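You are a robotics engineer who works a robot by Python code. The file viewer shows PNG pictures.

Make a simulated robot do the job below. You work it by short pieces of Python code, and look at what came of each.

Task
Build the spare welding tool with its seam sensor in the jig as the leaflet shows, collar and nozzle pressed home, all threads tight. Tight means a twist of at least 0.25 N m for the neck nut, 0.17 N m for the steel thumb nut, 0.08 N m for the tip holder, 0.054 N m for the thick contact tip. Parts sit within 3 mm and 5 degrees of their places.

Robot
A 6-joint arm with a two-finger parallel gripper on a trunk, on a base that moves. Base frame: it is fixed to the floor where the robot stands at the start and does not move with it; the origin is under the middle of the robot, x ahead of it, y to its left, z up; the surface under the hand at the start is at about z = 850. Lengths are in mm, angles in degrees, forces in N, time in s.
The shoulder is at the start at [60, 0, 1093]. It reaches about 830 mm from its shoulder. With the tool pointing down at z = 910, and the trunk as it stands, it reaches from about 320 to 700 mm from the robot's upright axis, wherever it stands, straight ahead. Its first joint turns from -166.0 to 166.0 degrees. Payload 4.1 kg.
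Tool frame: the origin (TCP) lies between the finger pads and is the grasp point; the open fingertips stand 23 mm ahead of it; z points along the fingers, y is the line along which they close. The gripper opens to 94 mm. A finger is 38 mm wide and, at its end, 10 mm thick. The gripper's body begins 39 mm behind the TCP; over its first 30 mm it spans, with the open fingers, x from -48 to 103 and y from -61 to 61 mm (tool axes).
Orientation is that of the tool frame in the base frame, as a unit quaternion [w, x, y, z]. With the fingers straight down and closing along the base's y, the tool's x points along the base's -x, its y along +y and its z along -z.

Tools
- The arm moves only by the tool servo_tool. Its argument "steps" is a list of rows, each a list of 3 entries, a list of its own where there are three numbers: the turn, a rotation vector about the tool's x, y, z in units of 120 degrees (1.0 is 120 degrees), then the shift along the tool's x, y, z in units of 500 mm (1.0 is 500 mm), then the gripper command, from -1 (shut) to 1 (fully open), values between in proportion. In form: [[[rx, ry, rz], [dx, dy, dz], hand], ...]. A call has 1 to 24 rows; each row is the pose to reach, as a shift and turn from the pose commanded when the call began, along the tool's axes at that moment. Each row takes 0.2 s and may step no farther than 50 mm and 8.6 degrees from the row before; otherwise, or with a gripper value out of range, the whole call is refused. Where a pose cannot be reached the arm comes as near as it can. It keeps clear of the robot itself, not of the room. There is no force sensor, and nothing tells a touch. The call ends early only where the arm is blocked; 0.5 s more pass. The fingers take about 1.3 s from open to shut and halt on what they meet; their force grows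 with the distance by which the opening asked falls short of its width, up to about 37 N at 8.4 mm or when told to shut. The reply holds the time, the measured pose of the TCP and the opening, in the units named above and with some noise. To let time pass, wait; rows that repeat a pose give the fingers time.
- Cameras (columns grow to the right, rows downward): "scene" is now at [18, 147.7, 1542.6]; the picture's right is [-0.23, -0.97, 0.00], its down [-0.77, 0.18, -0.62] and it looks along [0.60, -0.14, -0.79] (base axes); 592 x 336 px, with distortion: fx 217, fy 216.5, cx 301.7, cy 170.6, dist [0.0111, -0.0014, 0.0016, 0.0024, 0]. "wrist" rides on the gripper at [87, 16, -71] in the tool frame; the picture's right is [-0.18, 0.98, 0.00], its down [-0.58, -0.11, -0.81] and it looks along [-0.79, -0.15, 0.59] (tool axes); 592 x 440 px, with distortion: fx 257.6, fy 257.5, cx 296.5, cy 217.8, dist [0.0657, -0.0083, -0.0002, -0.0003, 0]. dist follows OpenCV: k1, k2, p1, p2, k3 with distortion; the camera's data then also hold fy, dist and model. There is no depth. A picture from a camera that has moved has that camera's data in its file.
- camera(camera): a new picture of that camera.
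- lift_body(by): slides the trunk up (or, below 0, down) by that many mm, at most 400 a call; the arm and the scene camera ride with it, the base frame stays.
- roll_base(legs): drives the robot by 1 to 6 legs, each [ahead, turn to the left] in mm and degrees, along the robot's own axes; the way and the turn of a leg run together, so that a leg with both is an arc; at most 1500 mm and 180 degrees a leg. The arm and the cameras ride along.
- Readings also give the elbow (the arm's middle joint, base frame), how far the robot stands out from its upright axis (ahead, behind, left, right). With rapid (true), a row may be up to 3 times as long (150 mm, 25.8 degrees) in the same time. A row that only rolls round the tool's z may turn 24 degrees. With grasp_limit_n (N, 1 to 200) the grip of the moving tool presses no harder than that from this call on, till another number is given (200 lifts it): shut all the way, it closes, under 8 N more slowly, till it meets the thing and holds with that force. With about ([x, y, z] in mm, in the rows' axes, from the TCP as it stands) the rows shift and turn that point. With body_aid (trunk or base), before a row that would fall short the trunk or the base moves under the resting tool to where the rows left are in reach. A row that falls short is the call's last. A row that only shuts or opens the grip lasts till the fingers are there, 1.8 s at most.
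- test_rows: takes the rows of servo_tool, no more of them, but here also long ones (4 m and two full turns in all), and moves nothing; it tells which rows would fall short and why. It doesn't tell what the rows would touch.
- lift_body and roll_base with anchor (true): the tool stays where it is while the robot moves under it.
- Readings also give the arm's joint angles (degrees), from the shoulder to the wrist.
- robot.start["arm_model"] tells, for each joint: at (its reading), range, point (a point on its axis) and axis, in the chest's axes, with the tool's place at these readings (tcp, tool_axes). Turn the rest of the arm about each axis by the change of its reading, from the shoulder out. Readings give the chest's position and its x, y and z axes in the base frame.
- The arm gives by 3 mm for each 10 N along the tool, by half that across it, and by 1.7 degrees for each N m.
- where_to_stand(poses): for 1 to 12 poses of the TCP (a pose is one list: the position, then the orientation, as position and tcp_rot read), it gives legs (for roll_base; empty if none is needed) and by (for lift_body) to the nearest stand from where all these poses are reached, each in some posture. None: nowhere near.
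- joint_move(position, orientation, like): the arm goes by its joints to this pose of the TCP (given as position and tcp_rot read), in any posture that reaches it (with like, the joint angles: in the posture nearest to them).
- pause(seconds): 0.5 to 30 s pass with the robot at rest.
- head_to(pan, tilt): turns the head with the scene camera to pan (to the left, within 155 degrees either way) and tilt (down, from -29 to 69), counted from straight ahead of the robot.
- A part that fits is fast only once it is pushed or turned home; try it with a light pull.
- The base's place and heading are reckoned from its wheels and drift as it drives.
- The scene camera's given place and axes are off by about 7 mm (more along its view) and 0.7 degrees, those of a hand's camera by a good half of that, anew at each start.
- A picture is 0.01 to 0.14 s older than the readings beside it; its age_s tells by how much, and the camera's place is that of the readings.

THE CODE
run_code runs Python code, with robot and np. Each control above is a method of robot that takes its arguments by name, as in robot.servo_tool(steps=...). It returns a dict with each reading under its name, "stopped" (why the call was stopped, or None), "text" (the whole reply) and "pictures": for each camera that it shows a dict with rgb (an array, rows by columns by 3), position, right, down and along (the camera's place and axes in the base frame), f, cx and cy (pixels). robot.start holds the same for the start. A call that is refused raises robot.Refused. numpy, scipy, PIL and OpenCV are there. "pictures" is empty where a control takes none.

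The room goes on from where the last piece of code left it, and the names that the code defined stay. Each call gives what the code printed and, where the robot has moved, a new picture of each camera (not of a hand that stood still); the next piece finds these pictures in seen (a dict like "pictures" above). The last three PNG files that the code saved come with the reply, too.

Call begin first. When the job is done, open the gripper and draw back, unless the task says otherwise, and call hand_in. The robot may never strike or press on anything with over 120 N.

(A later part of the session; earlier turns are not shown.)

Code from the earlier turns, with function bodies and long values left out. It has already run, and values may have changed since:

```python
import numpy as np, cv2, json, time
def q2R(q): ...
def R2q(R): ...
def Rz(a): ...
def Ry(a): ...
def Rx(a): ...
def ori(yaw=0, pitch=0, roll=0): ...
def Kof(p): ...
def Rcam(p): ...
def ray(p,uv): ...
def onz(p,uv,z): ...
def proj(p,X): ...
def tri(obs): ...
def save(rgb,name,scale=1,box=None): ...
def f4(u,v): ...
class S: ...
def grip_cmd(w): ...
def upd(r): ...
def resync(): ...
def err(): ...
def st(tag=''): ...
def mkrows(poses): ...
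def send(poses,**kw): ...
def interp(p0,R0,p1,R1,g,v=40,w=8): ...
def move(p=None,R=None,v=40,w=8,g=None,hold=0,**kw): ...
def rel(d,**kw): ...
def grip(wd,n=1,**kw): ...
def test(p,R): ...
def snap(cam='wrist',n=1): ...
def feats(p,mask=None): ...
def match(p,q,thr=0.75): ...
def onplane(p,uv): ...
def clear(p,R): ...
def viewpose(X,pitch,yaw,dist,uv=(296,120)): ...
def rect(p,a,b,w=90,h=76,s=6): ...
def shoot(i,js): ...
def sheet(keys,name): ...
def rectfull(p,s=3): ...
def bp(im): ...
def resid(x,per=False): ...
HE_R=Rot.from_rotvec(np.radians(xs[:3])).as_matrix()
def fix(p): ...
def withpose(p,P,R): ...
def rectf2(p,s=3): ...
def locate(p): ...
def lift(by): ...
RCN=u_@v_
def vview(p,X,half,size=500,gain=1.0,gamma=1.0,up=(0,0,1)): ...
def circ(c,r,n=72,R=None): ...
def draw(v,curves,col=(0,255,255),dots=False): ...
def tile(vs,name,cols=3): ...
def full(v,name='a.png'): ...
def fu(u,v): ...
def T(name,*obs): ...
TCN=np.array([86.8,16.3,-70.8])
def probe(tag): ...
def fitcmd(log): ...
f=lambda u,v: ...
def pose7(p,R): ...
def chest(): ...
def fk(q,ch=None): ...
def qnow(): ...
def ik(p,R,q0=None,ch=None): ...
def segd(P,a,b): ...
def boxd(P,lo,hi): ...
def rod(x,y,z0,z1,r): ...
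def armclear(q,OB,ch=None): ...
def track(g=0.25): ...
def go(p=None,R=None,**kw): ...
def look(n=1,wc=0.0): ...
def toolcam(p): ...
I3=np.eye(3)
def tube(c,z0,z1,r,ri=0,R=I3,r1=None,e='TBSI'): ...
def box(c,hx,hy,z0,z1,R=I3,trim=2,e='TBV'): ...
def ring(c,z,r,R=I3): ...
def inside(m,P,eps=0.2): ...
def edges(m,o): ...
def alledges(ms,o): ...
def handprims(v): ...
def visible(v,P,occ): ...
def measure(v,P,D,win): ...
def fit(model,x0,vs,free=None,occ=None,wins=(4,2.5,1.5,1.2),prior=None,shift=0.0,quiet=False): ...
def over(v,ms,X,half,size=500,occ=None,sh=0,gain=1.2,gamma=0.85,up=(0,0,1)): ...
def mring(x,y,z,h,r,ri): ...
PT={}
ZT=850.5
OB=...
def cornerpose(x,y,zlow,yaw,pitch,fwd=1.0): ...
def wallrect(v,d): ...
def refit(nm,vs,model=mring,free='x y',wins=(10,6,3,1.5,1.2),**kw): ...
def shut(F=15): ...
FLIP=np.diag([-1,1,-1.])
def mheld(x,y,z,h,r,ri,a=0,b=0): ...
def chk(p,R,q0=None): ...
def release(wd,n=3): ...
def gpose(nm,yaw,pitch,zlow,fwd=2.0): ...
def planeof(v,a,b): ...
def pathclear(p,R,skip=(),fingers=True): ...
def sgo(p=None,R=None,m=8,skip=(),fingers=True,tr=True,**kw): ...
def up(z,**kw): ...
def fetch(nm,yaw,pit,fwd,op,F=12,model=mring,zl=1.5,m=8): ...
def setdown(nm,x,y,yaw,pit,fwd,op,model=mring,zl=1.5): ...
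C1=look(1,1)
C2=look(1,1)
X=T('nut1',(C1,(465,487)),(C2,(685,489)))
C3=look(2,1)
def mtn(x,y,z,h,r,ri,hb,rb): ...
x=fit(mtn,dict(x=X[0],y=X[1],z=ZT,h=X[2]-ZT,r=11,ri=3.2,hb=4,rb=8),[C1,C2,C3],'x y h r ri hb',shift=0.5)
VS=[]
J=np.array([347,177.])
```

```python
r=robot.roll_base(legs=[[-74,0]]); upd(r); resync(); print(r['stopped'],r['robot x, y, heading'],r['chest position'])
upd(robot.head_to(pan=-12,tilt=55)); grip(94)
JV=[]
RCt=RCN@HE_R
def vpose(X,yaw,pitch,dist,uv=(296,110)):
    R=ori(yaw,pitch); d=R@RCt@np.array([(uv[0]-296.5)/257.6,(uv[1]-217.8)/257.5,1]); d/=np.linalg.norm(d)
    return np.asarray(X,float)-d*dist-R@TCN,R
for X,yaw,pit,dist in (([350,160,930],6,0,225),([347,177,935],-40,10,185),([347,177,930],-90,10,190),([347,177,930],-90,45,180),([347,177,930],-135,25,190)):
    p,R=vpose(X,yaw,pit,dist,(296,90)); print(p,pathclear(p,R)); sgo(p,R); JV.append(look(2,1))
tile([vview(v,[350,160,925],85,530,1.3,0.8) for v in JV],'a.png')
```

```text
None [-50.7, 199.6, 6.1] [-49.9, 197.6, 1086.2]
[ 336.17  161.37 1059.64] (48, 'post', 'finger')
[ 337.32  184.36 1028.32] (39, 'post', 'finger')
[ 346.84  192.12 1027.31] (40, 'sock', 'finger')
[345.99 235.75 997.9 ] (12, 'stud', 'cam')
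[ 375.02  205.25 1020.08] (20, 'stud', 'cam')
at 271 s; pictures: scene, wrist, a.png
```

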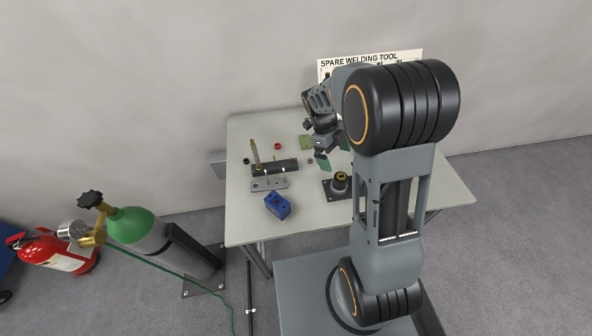

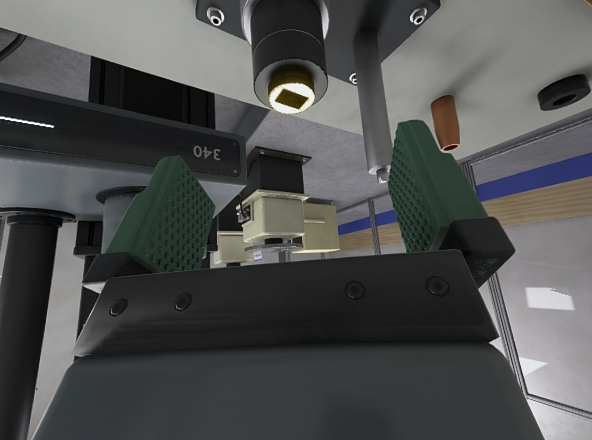

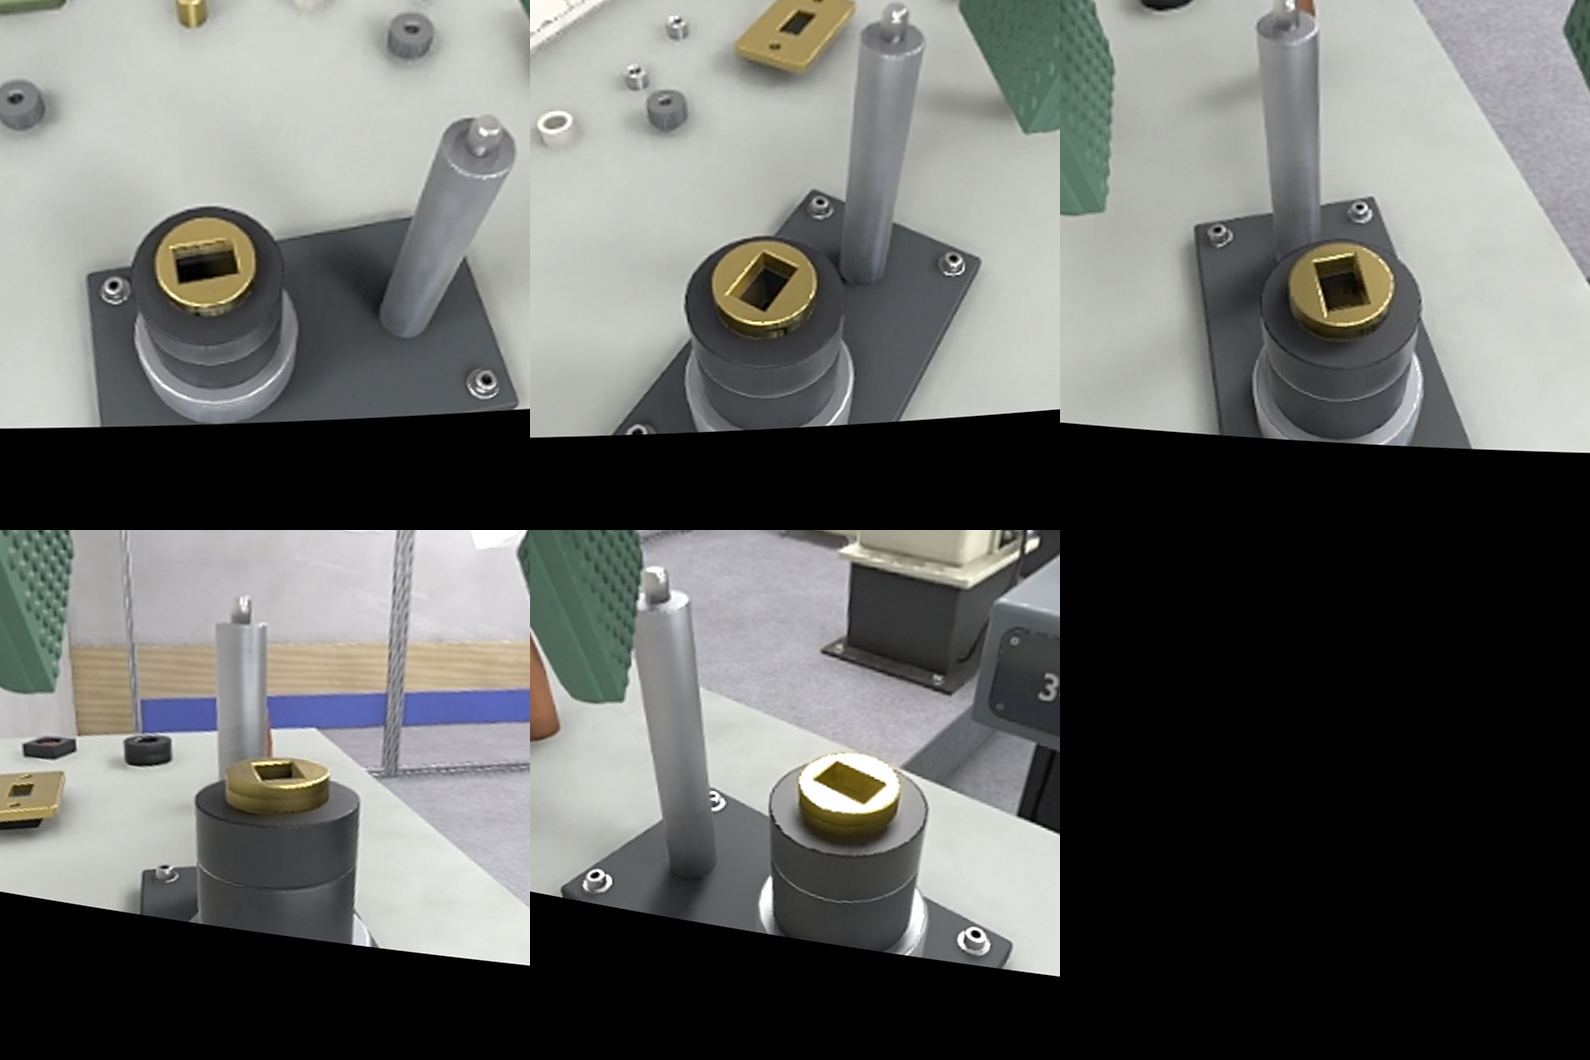

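```python
VV=[vview(v,[350,160,925],85,530) for v in JV]
a,e=tri([(VV[0],(206,260)),(VV[1],(764-530,280)),(VV[2],(1341-1060,284)),(VV[3],(278,772-530)),(VV[4],(850-530,781-530))]); print(a,e)
b,e=tri([(VV[0],(488,126)),(VV[1],(896-530,9)),(VV[3],(242,598-530)),(VV[4],(655-530,572-530))]); print(b,e)
def rectm(c,hx,hy,z,R): return box(c,hx,hy,z,z,R,trim=1,e='T')
def mjig(x,y,yaw,zs,rs,zb,rb,d,zp,rp,zq,rq,sx,sy,ys):
    R=Rz(yaw); c=np.array([x,y,0]); pc=c+R@[0,-d,0]
    return [tube(c,zb,zs,rs,e='TS'),tube(c,885,zb,rb,e='TS'),tube(pc,862,zp,rp,e='TS'),tube(pc,zp,zq,rq,e='S'),rectm(c,sx,sy,zs,Rz(ys))]
JG=fit(mjig,dict(x=a[0],y=a[1],yaw=np.degrees(np.arctan2(b[0]-a[0],a[1]-b[1])),zs=a[2],rs=15,zb=a[2]-7,rb=24,d=np.linalg.norm((a-b)[:2]),zp=b[2]-10,rp=10,zq=b[2]-2,rq=4,sx=6.5,sy=10,ys=6),JV,shift=0.4)
tile([over(v,mjig(**JG),[JG['x'],JG['y'],930],30,530,sh=S.sh[k]) for k,v in enumerate(JV)]+[over(JV[4],mjig(**JG),b,20,530,sh=S.sh[4])],'a.png')
```

```text
[347.24 178.55 938.06] [2.011159407845643, 1.6494867654464633, 1.347951456012673, 1.4660057656074426, 3.4091378599043494]
[353.86 103.27 984.4 ] [2.419701573094304, 2.532955620914319, 0.7097693723212845, 2.695977279703771]
{'x': 347.36, 'y': 178.47, 'yaw': 5.28, 'zs': 938.31, 'rs': 14.92, 'zb': 930.48, 'rb': 23.82, 'd': 75.84, 'zp': 975.36, 'rp': 9.84, 'zq': 1863745.62, 'rq': -1800269.07, 'sx': 6.21, 'sy': 9.13, 'ys': 5.22} n [237, 238, 237, 215, 217] mad 0.18 sh [[-0.8, -0.1, -0.1], [0.1, 0.1, 0.1], [0.2, -0.1, 0.3], [0.4, -0.2, -0.1], [-0.8, 0.5, -0.2]]
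at 271 s; pictures: a.png
```

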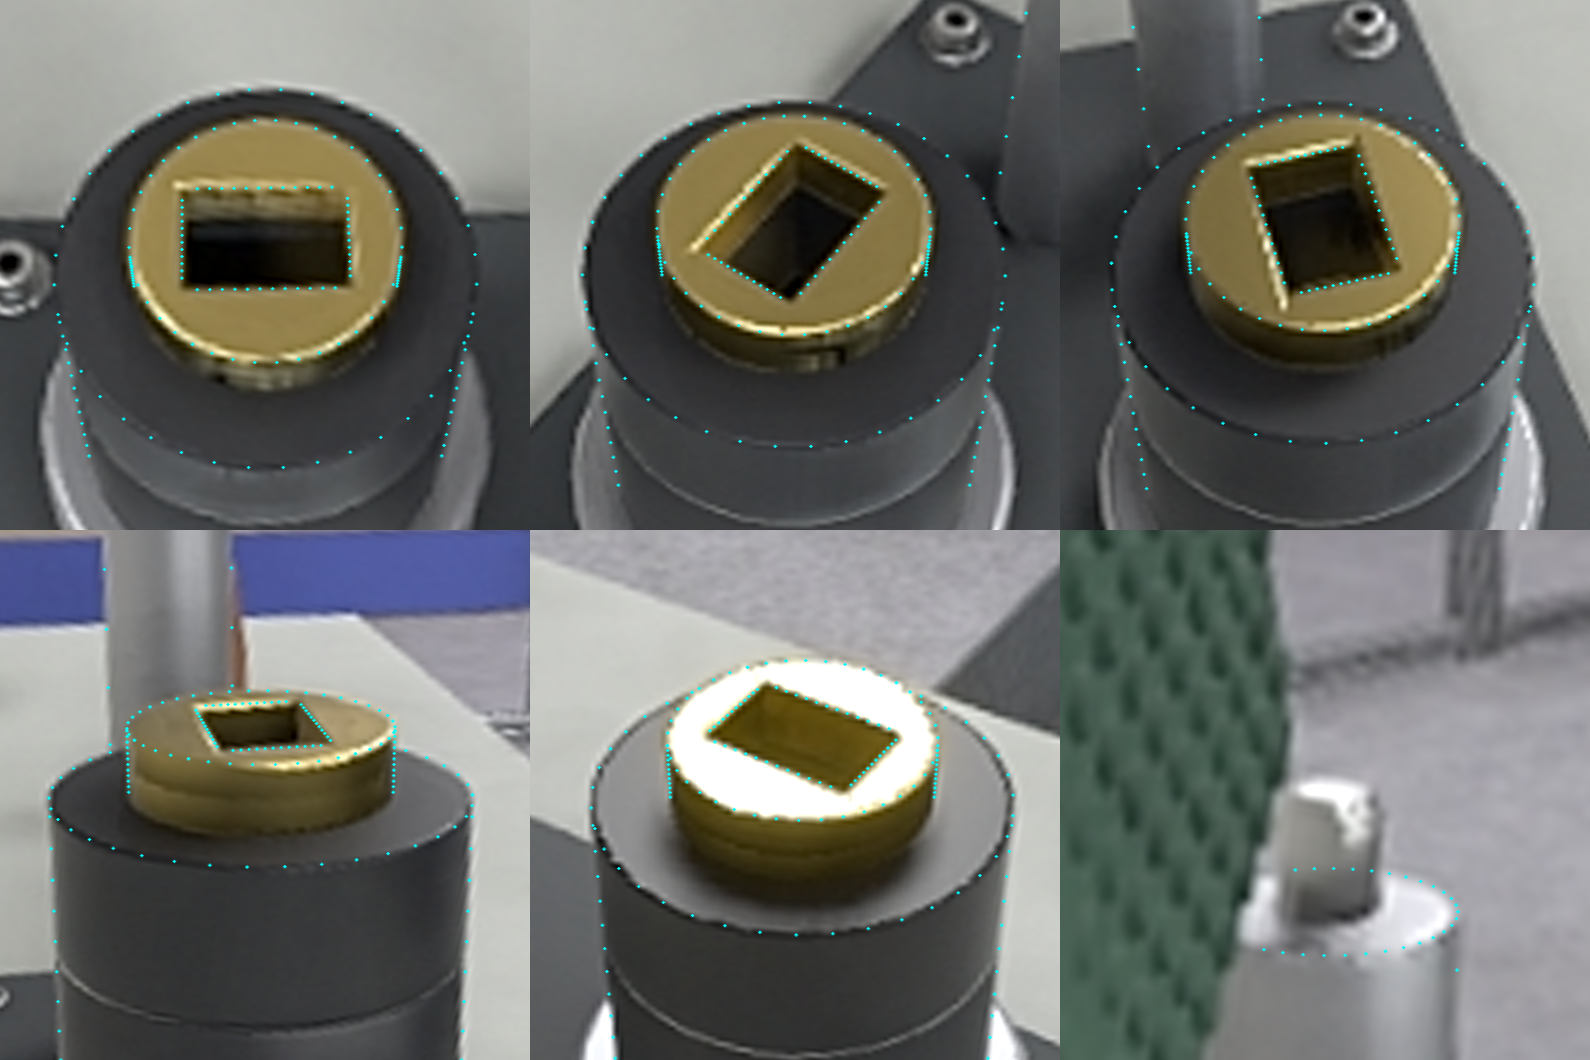

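```python
JG.update(zq=983.5,rq=4)
up(1100); sgo([360,300,1100],ori(6,0))
NV=[]
for X,yaw,pit,dist,uv in (([452,457,1000],6,10,185,(296,120)),([452,457,960],30,30,230,(296,110)),([452,457,1000],70,15,185,(296,120)),([452,457,960],-40,25,230,(296,110))):
    p,R=vpose(X,yaw,pit,dist,uv); 
    up(1100); sgo([p[0],p[1],1100],R); print(p,pathclear(p,R)); sgo(p,R); NV.append(look(2,1))
up(1100)
tile([vview(v,[452,457,965],90,800,1.2,0.9) for v in NV],'a.png',2)
```

```text
[ 426.12  456.46 1081.79] (21, 'neck', 'finger')
[ 372.83  417.66 1055.67] (50, 'neck', 'finger')
[ 438.73  426.9  1079.23] (22, 'neck', 'finger')
[ 394.6   512.36 1063.  ] (45, 'neck', 'finger')
at 289 s; pictures: scene, wrist, a.png
```

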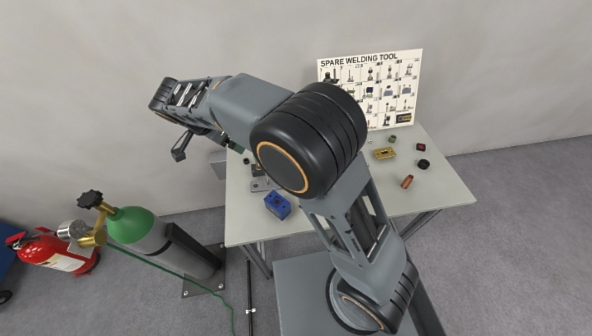

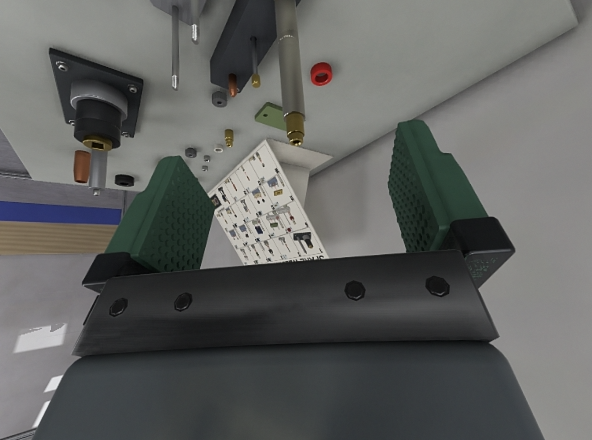

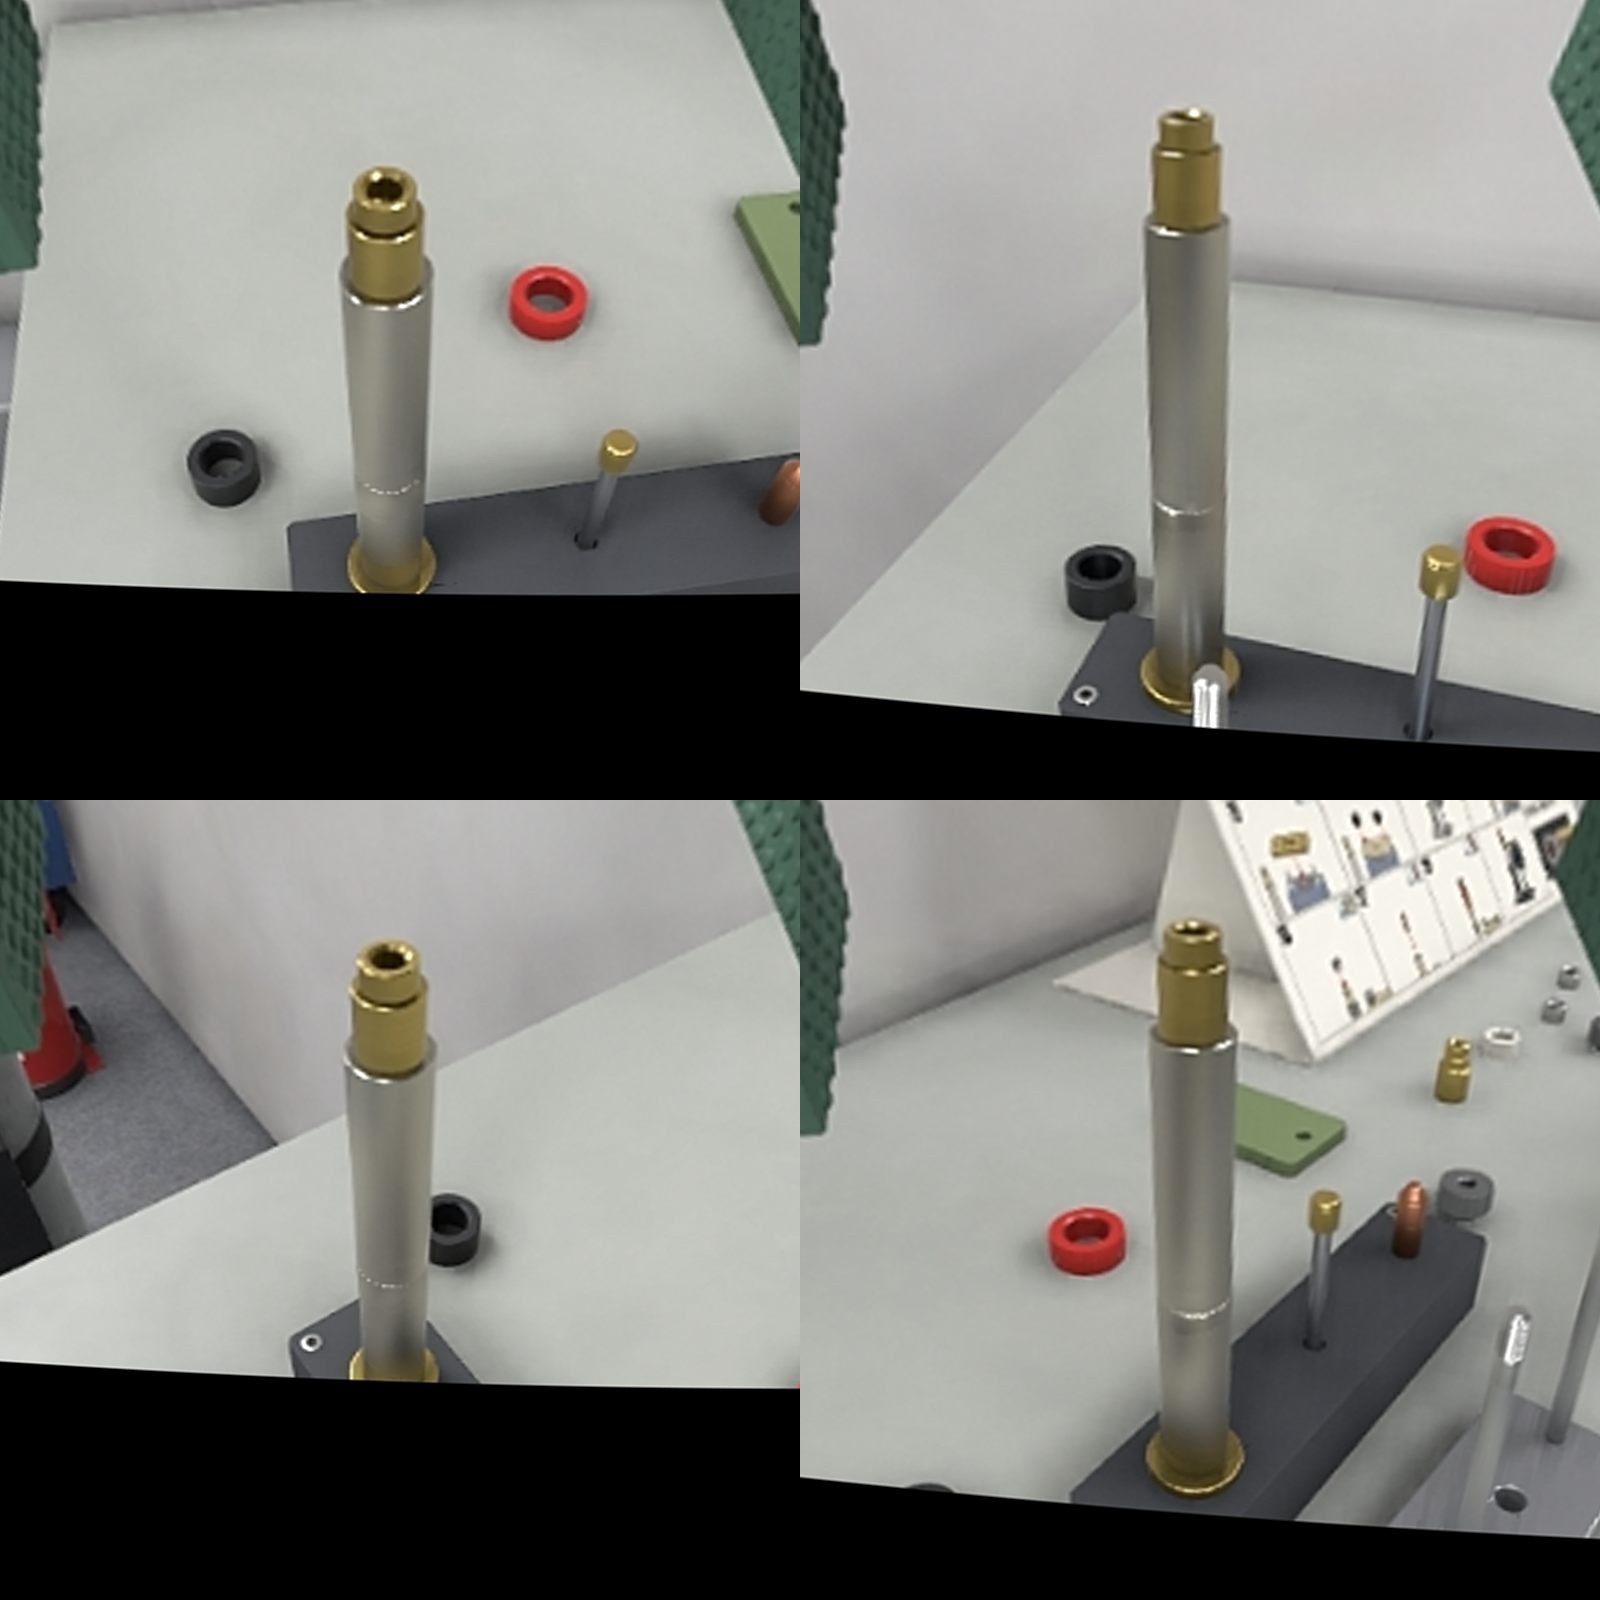

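```python
VV=[vview(v,[452,457,965],90,800) for v in NV]
def TT(nm,*uv):
    X,e=tri([(v,(u[0]%800,u[1]%800)) for v,u in zip(VV,uv) if u]); print(nm,X,np.round(e,1)); return X
top=TT('top',(384,187),(1186,116),(387,958),(1191,930))
TT('liner top',(621,443),(1441,556),None,(1325,1200)); TT('liner hole',(585,541),(1419,733),None,(1314,1344)); TT('ins',(223,454),(1101,567),(449,1215),None)
def mneck(x,y,z,a,b,L,l1,l2,r0,r1,r2,rf,hf,ri,R0=I3):
    R=Rx(a)@Ry(b)@R0; c=np.array([x,y,z])   # origin: top face
    return [tube(c,-l1,0,r0,ri,R,e='TSI'),tube(c,-l2,-l1,r1,0,R,e='TS'),tube(c,-60,-l2,r2,0,R,e='TS'),tube(c,-L+hf,-60,r2,0,R,e='S'),tube(c,-L,-L+hf,rf,0,R,e='TB')]
NK=fit(mneck,dict(x=top[0],y=top[1],z=top[2],a=0,b=0,L=top[2]-880,l1=7,l2=23,r0=5.5,r1=7,r2=9,rf=13,hf=3,ri=3),NV,shift=0.4,prior=dict(hf=(3,1),l1=(7,1),l2=(23,2)))
tile([over(v,mneck(**NK),top-[0,0,12],22,400,sh=S.sh[k]) for k,v in enumerate(NV)]+[over(v,mneck(**NK),[top[0],top[1],890],22,400,sh=S.sh[k]) for k,v in enumerate(NV)],'a.png',4)
```

```text
top [ 451.33  459.79 1027.87] [0.6 1.  1.4 1. ]
liner top [456.71 400.15 934.65] [1.3 0.9 0.6]
liner hole [456.68 399.92 880.52] [1.4 1.2 1. ]
ins [504.93 514.95 864.37] [1.9 3.  3.2]
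{'x': 451.38, 'y': 459.62, 'z': 1027.56, 'a': -0.03, 'b': 0.02, 'L': 142.98, 'l1': 5.32, 'l2': 20.2, 'r0': 5.48, 'r1': 6.78, 'r2': 8.83, 'rf': 12.94, 'hf': 0.09, 'ri': 2.86} n [268, 285, 253, 291] mad 0.16 sh [[-0.0, -0.0, 0.0], [-0.1, -0.0, -0.1], [0.0, 0.1, 0.1], [0.1, -0.1, 0.0]]
at 289 s; pictures: a.png
```

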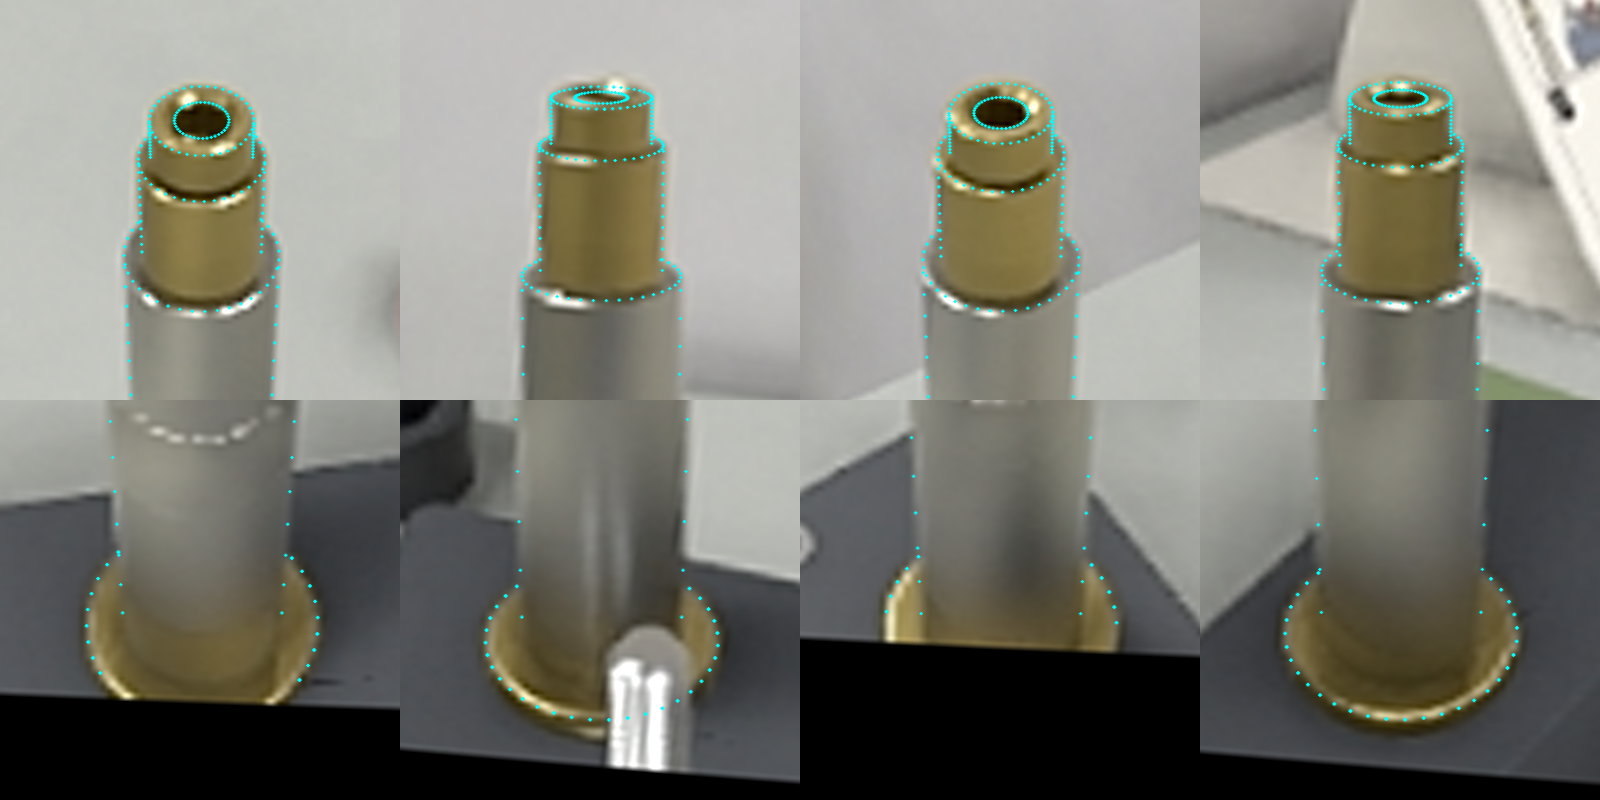

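```python
NK.update(L=147.0,hf=4.0); YJ=5.25; JX=np.array([JG['x'],JG['y']])
OB['neck']=rod(NK['x'],NK['y'],882,1024,9); OB['post']=rod(354.3,102.9,860,978,10); OB['sock']=rod(*JX,860,915,25); OB['liner']=rod(456.7,400,880,931,4)
grip(40); sgo([NK['x'],NK['y'],1090],ori(YJ,0)); sgo([NK['x'],NK['y'],1058],skip=('neck',),v=15)
v=look(1,1); n1=fit(mneck,NK,[v],'x y',wins=(3,2,1.2))
go([NK['x'],NK['y'],NK['z']-31],v=10); st(); v=look(1,1); n1=fit(mneck,NK,[v],'x y',wins=(3,2,1.2))
print(shut(200)); st(); va=look()
rel([0,0,8],v=3); st(); rel([0,0,42],v=6); st(); vb=look(2); tv=toolcam(vb)
HN=fit(mneck,{**NK,'x':0,'y':0,'z':-31,'R0':FLIP},[tv],'x y a b',wins=(3,2,1.2))
tile([over(tv,mneck(**HN),[0,0,50],80,800,up=(0,0,-1)),vview(tv,[0,0,125],25,800,1.5,0.8,up=(0,0,-1))],'a.png')
```

```text
{'x': 451.78, 'y': 459.86} n [280] mad 0.2
 t 297.7 cmd [451.66 459.89 996.29] meas [452.5 460.7 995.5] e [ 0.84  0.81 -0.79] eR [-0.02  0.14 -0.05] w 39.9 j [-23.9, 34.7, 0.0, 87.6, 0.3, 57.9, 24.8]
{'x': 451.76, 'y': 459.86} n [167] mad 0.27
17.8
 t 299.4 cmd [451.66 459.89 996.29] meas [452.4 460.6 995.4] e [ 0.74  0.71 -0.89] eR [-0.02  0.14 -0.17] w 17.8 j [-23.9, 34.7, 0.0, 87.5, 0.1, 58.0, 24.9]
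 t 300.5 cmd [ 451.66  459.89 1004.29] meas [ 452.3  460.5 1004.2] e [ 0.64  0.61 -0.09] eR [ 0.1   0.03 -0.05] w 17.8 j [-23.9, 34.0, 0.0, 87.1, 0.2, 59.1, 24.9]
 t 302.1 cmd [ 451.66  459.89 1046.29] meas [ 452.3  460.7 1045.7] e [ 0.64  0.81 -0.59] eR [ 0.09  0.15 -0.05] w 17.8 j [-23.9, 31.1, 0.0, 84.3, 0.3, 64.8, 24.9]
{'x': -0.22, 'y': 0.17, 'a': 0.11, 'b': -0.05} n [132] mad 0.19
at 302 s; pictures: scene, wrist, a.png
```

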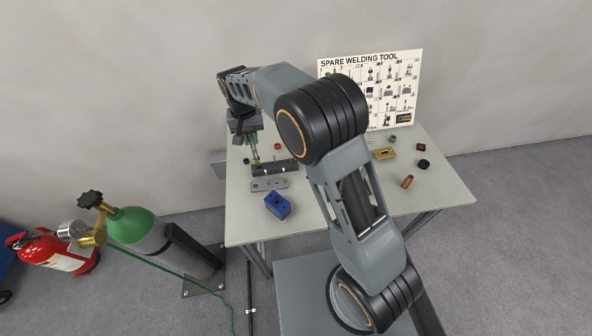

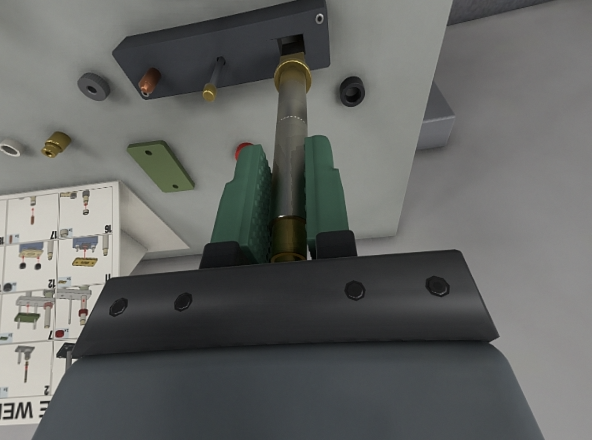

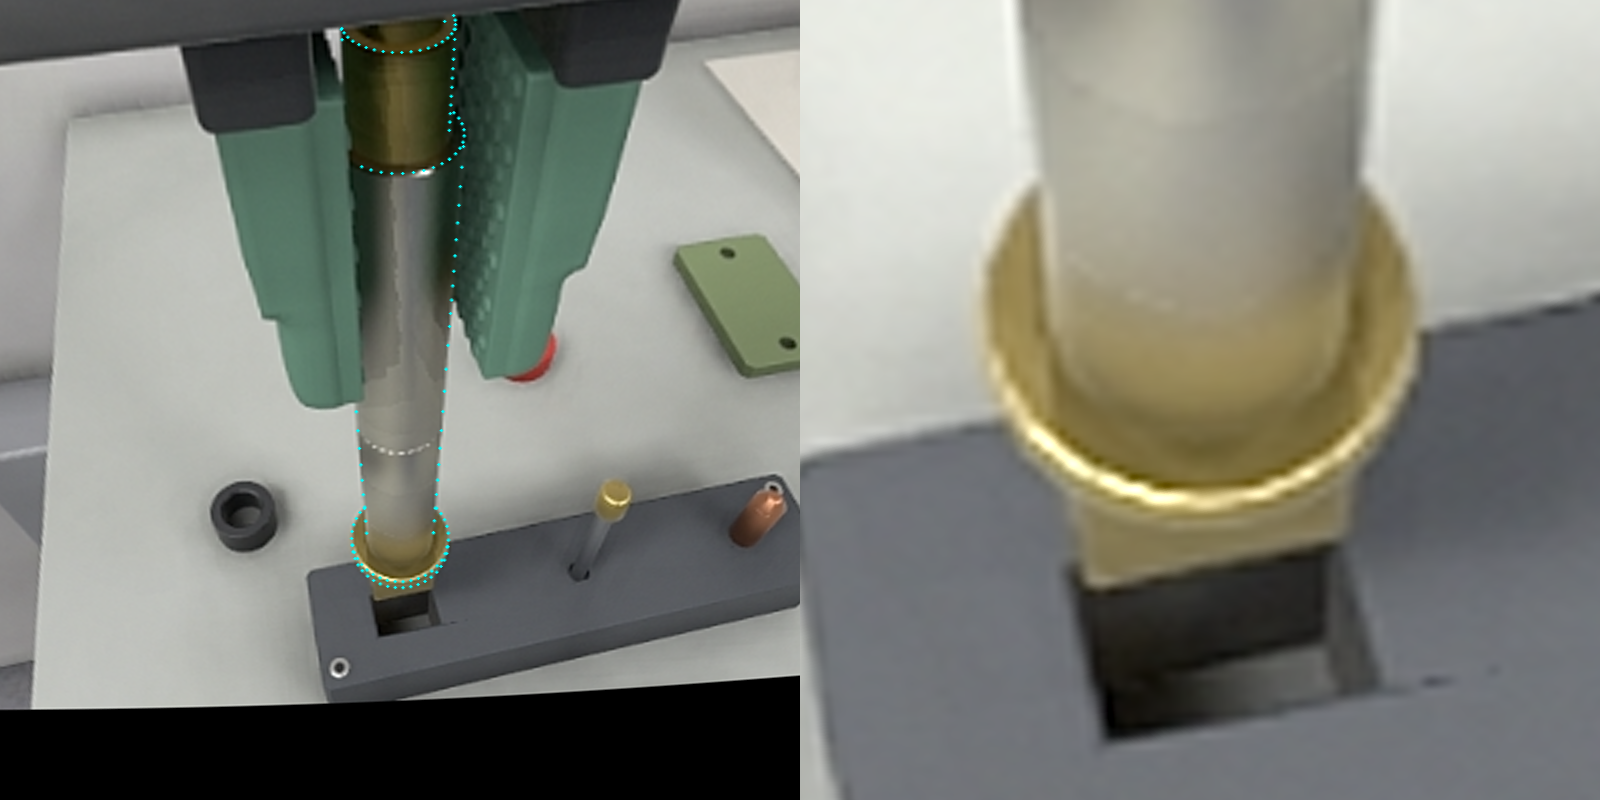

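```python
vv=vview(tv,[0,0,125],25,800,up=(0,0,-1))
for uv in ((287,590),(550,540)):
    o,d=ray(vv,uv); print(o+d*(5.8-o[0])/d[0])
del OB['neck']
def mkey(x,y,z,yaw,hx,hy): return [box([x,y,z],hx,hy,0,25,Rz(yaw)@FLIP,trim=0.5,e='BV')]
KY=fit(mkey,dict(x=-0.2,y=0,z=141,yaw=0,hx=6,hy=9),[tv],'y z hy yaw',occ=mneck(**HN),wins=(3,2,1.2))
up(1140); sgo([JX[0],JX[1],1140]); 
sgo([JX[0],JX[1],JG['zs']+KY['z']+12],v=15); v=look(2,1); st()
def held2w(v,ms): return [dict(m,c=v['tp']+v['tR']@m['c'],R=v['tR']@m['R']) for m in ms]
hm_=held2w(v,mneck(**HN)+mkey(**KY))
j1=fit(mjig,JG,[v],'x y',occ=hm_,wins=(3,2,1.2)); print('key',hm_[-1]['c'])
tile([over(v,mjig(**j1)+hm_,[*JX,945],30,800)],'a.png')
```

```text
[  5.8    8.79 138.45]
[  5.8   -8.86 139.17]
{'y': 0.11, 'z': 138.44, 'hy': 8.73, 'yaw': 0.27} n [34] mad 0.09
 t 306.4 cmd [ 347.42  178.63 1088.81] meas [ 347.6  179.1 1089. ] e [0.18 0.47 0.19] eR [ 0.04 -0.02 -0.01] w 17.8 j [10.4, -1.5, 0.0, 120.6, 0.1, 61.1, -9.3]
{'x': 346.09, 'y': 178.74} n [223] mad 0.18
key [347.38 179.34 950.98]
at 306 s; pictures: scene, wrist, a.png
```

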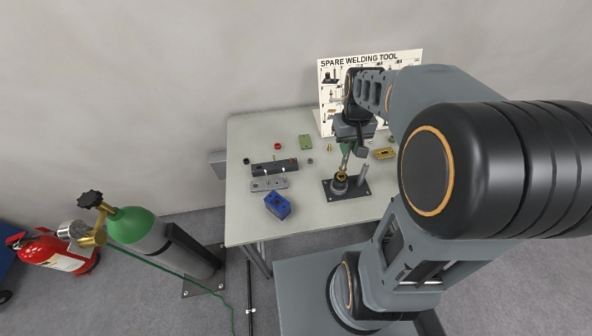

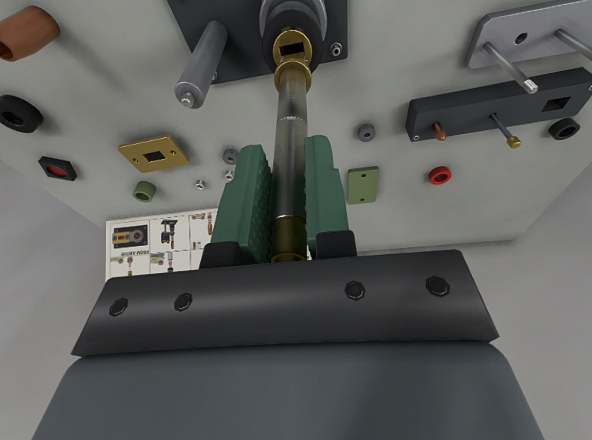

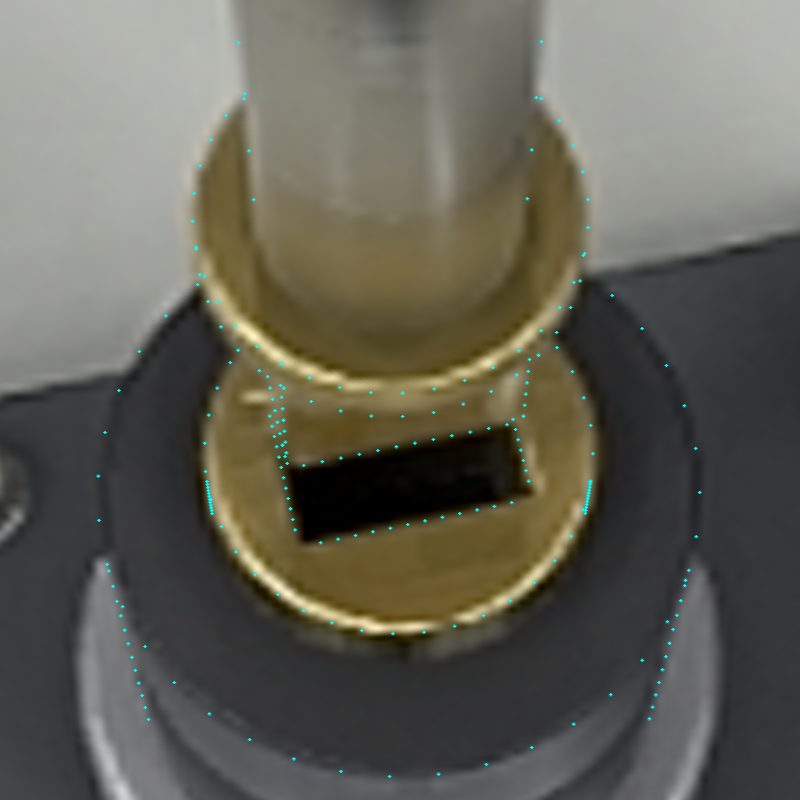

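```python
def keycheck():
    v=look(2,0); hm_=held2w(v,mneck(**HN)+mkey(**KY))
    j1=fit(mjig,JG,[v],'x y',occ=hm_,wins=(3,2,1.2)); d=np.array([j1['x'],j1['y'],JG['zs']])-hm_[-1]['c']; print('to go',d)
    VS.append(over(v,mjig(**j1)+hm_,[*JX,942],25,530)); return d
VS=[]
rel([-1.2,-0.5,-10],v=4); d=keycheck()
if np.abs(d[:2]).max()>0.35: rel([d[0],d[1],0]); d=keycheck()
tile(VS,'a.png')
```

```text
{'x': 346.47, 'y': 179.07} n [214] mad 0.15
to go [ 0.32 -0.05 -2.74]
at 307 s; pictures: scene, wrist, a.png
```

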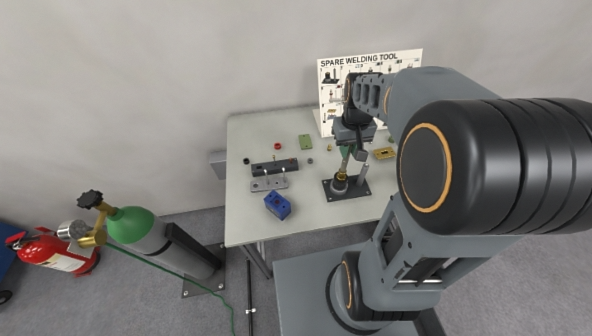

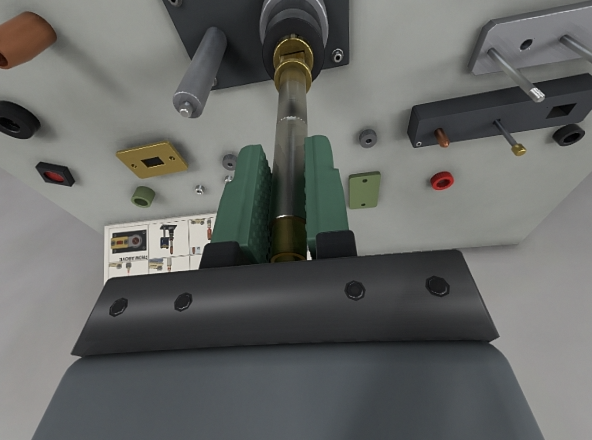

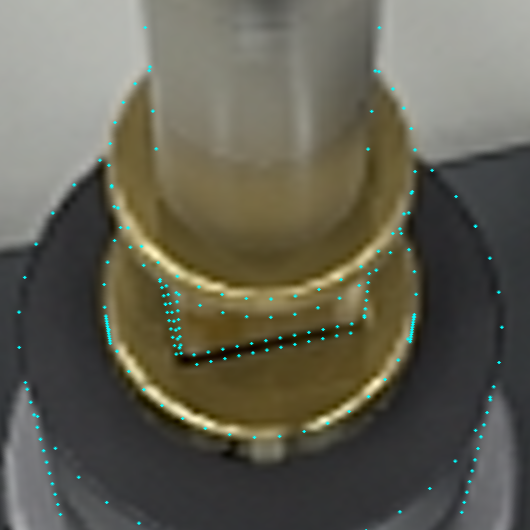

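```python
def descend(dz,step=2.0,lim=2.4,v=2):
    done=0; out=[]
    while done<dz-1e-6:
        s=min(step,dz-done); rel([0,0,-s],v=v); done+=s; e,er=err(); out.append('%.1f:(%.1f %.1f %.1f)'%(S.p[2],*e))
        if e[2]>lim: print(' '.join(out),'HELD UP'); return False
    print(' '.join(out)); return True
ok=descend(10)
if ok: ok=descend(JG['zs']+116-1.5-S.p[2] if False else S.p[2]-(JG['zs']+116-1.5),3)
v=look(); VS=[vview(v,[*JX,942],25,530,1.2,0.85)]; st()
h=fit(mneck,HN,[toolcam(v)],'x y a b',wins=(3,2,1.2))
tile(VS,'a.png')
```

```text
1076.8:(2.0 0.3 0.4) 1074.8:(0.7 -0.3 1.0) 1072.8:(0.7 -0.5 0.4) 1070.8:(0.5 0.5 -0.2) 1068.8:(0.7 -0.9 1.1)
1065.8:(0.4 0.6 -0.1) 1062.8:(0.7 -0.7 -0.3) 1059.8:(1.2 0.5 0.6) 1056.8:(1.5 -0.7 -1.1) 1053.8:(-0.1 -0.0 0.6) 1052.8:(-0.0 -0.0 1.3)
 t 313.6 cmd [ 346.22  178.13 1052.81] meas [ 346.2  178.1 1054.1] e [-0.02 -0.03  1.29] eR [-0.08  0.09  0.11] w 17.8 j [10.5, 1.4, 0.0, 124.1, 0.1, 54.7, -9.5]
{'x': -0.23, 'y': 0.06, 'a': 0.11, 'b': -0.37} n [133] mad 0.24
at 314 s; pictures: scene, wrist, a.png
```

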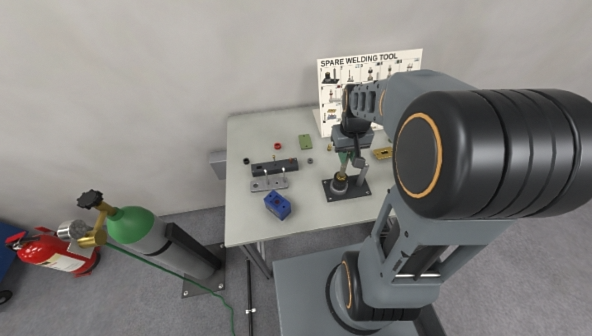

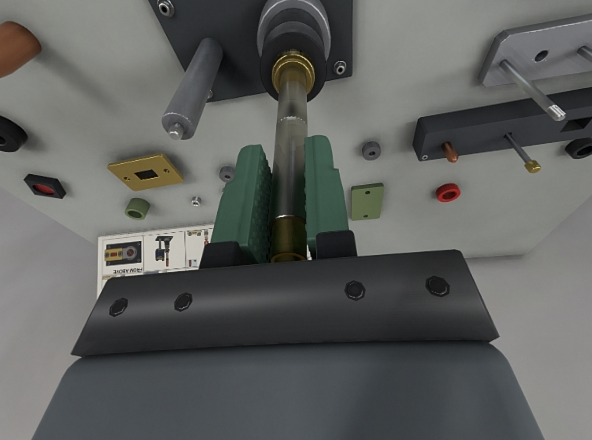

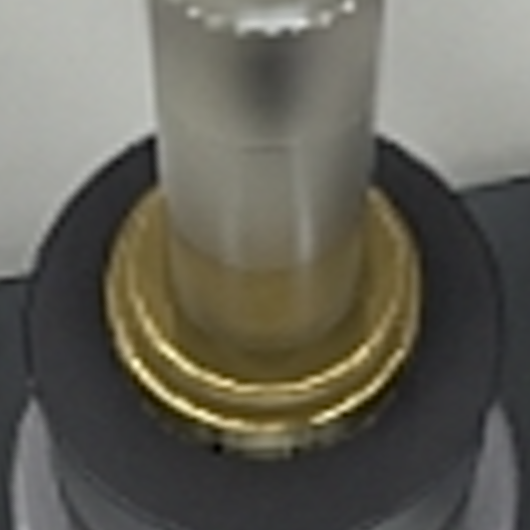

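```python
descend(2,2,9); rel([0,0,2.5],v=2); release(40); rel([0,0,62],v=12); go()
NT=dict(NK,x=JX[0]-0.8,y=JX[1],z=JG['zs']+147)
v1=look(1,1); OB['neck']=rod(NT['x'],NT['y'],940,1082,9)
up(1140); sgo([*JX,1140],ori(-70,10)); v2=look(1,1)
NT=fit(mneck,NT,[v1,v2],'x y z a b',shift=0.4,wins=(3,2,1.2))
VS=[over(v,mneck(**NT),[*JX,1060],40,500,sh=S.sh[k]) for k,v in enumerate((v1,v2))]
grip(70); sgo([400,0,1150],ori(-20,0)); sgo([430,-160,1000],ori(-30,0)); sgo([425,-165,950]); D1=look(2,1); sgo([410,-140,910],ori(-60,25)); D2=look(2,1)
X=onz(D1,(296,100),860)
VS+=[vview(v,[425,-167,860],35,500,1.6,0.7) for v in (D1,D2)]
tile(VS,'a.png',2)
```

```text
1050.8:(-0.1 0.2 3.3)
{'x': 346.82, 'y': 178.49, 'z': 1085.44, 'a': 0.0, 'b': 0.01} n [275, 220] mad 0.18 sh [[-0.2, 0.0, -0.1], [0.2, -0.0, 0.1]]
at 328 s; pictures: scene, wrist, a.png
```

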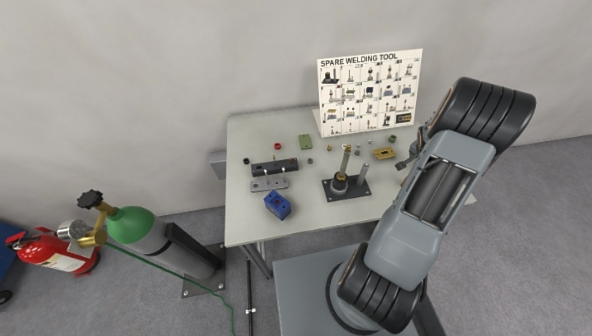

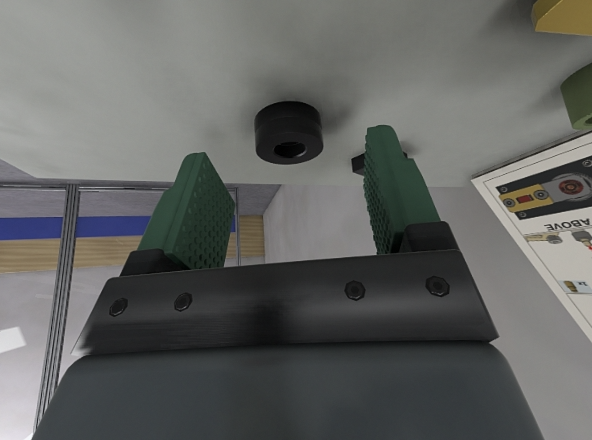

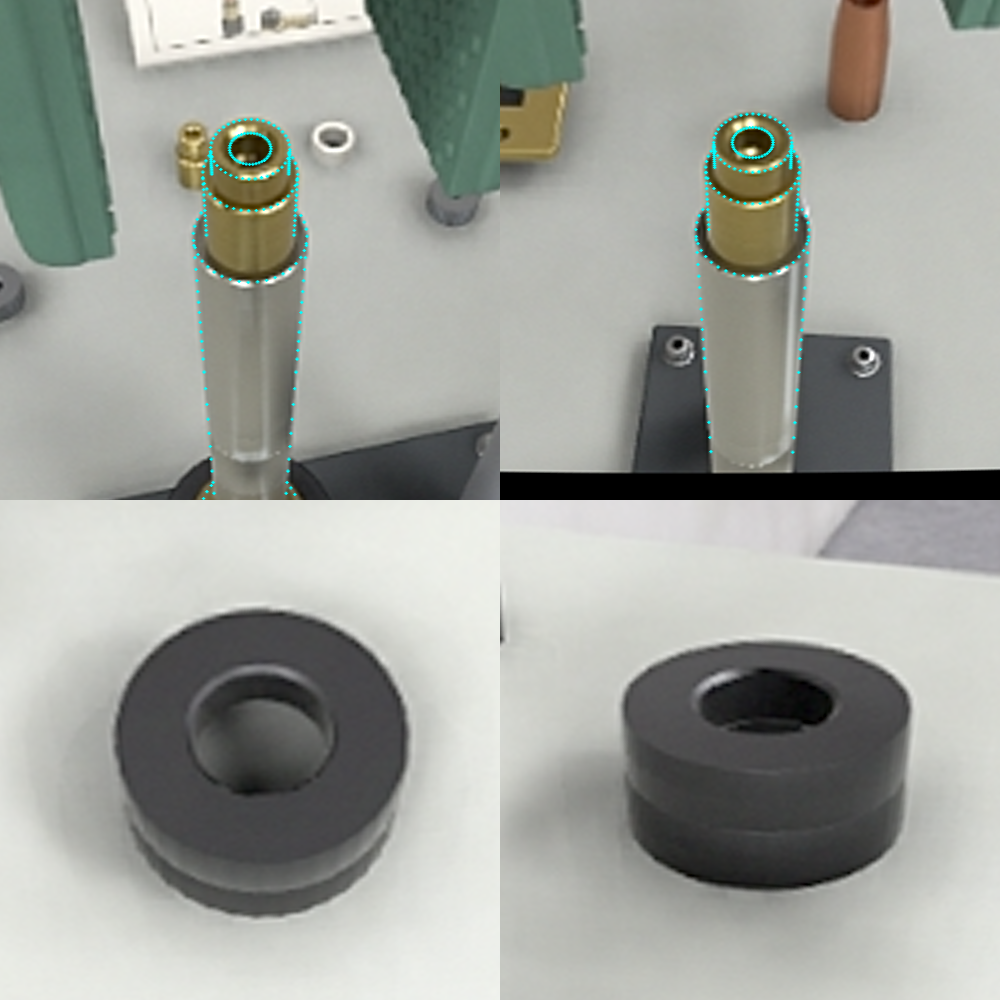

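```python
VV=[vview(v,[425,-167,860],35,500) for v in (D1,D2)]
X,e=tri([(VV[0],(263,229)),(VV[1],(266,202))]); print(X,e)
def mcup(x,y,z,h,r,ri): return [tube([x,y,z],0,h,r,ri,e='TBSI')]
PT['nn']=fit(mcup,dict(x=X[0],y=X[1],z=ZT,h=X[2]-ZT,r=20,ri=10),[D1,D2],'x y h r ri',shift=0.4)
VS=[over(v,mcup(**PT['nn']),[425,-167,860],35,400,gain=1.6,gamma=.7,sh=S.sh[k]) for k,v in enumerate((D1,D2))]
OB['nozzle']=rod(330,-58,860,905,12)
sgo([425,-165,940],ori(-30,0)); fetch('nn',-30,0,0,56,F=25,model=mcup,zl=9)
v=look(2); tv=toolcam(v); x=PT['nn']
def mhcup(x,y,z,h,r,ri,a=0,b=0): return [tube([x,y,z],0,h,r,ri,R=Rx(a)@Ry(b)@FLIP,e='TBSI')]
HP=fit(mhcup,dict(x=0,y=0,z=32,h=x['h'],r=x['r'],ri=x['ri']),[tv],'x y'); fit(mhcup,dict(HP,a=0,b=0),[tv],'x y z b')
VS.append(over(tv,mhcup(**HP),[0,0,22],30,400,up=(0,0,-1),gain=2,gamma=.7))
tile(VS,'a.png')
```

```text
[ 422.88 -167.57  867.61] [0.5668439818480473, 0.5583017853429881]
{'x': 422.78, 'y': -167.25, 'h': 17.36, 'r': 19.71, 'ri': 9.39} n [123, 117] mad 0.09 sh [[0.0, 0.1, 0.0], [-0.0, -0.1, 0.0]]
Traceback (most recent call last):
  File "code52", line 8, in <module>
    sgo([425,-165,940],ori(-30,0)); fetch('nn',-30,0,0,56,F=25,model=mcup,zl=9)
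    ~~~^^^^^^^^^^^^^^^^^^^^^^^^^^^
RuntimeError: path not clear (5, 'nozzle', 'cam') to [ 425. -165.  940.]
at 328 s; pictures: none, as the robot has not moved
```

```python
print(armclear(qnow(),OB)['nozzle'])
sgo(S.p+[12,-15,25],m=3); sgo([425,-165,950],ori(-20,0)); fetch('nn',-20,0,0,56,F=25,model=mcup,zl=8)
v=look(2); tv=toolcam(v); x=PT['nn']
def mhcup(x,y,z,h,r,ri,a=0,b=0): return [tube([x,y,z],0,h,r,ri,R=Rx(a)@Ry(b)@FLIP,e='TBSI')]
HP=fit(mhcup,dict(x=0,y=0,z=31,h=x['h'],r=x['r'],ri=x['ri']),[tv],'x y'); fit(mhcup,dict(HP,a=0,b=0),[tv],'x y z b')
VS.append(over(tv,mhcup(**HP),[0,0,22],30,400,up=(0,0,-1),gain=2,gamma=.7))
tile(VS,'a.png')
```

```text
(8, 'cam')
{'x': 422.81, 'y': -167.24} n [121] mad 0.2
{'x': 422.56, 'y': -166.63} n [116] mad 0.23
width 39.2
width 39.2
{'x': -0.39, 'y': 0.13} n [101] mad 0.25
{'x': -0.74, 'y': 0.11, 'z': 31.15, 'b': -1.67} n [92] mad 0.19
at 337 s; pictures: scene, wrist, a.png
```

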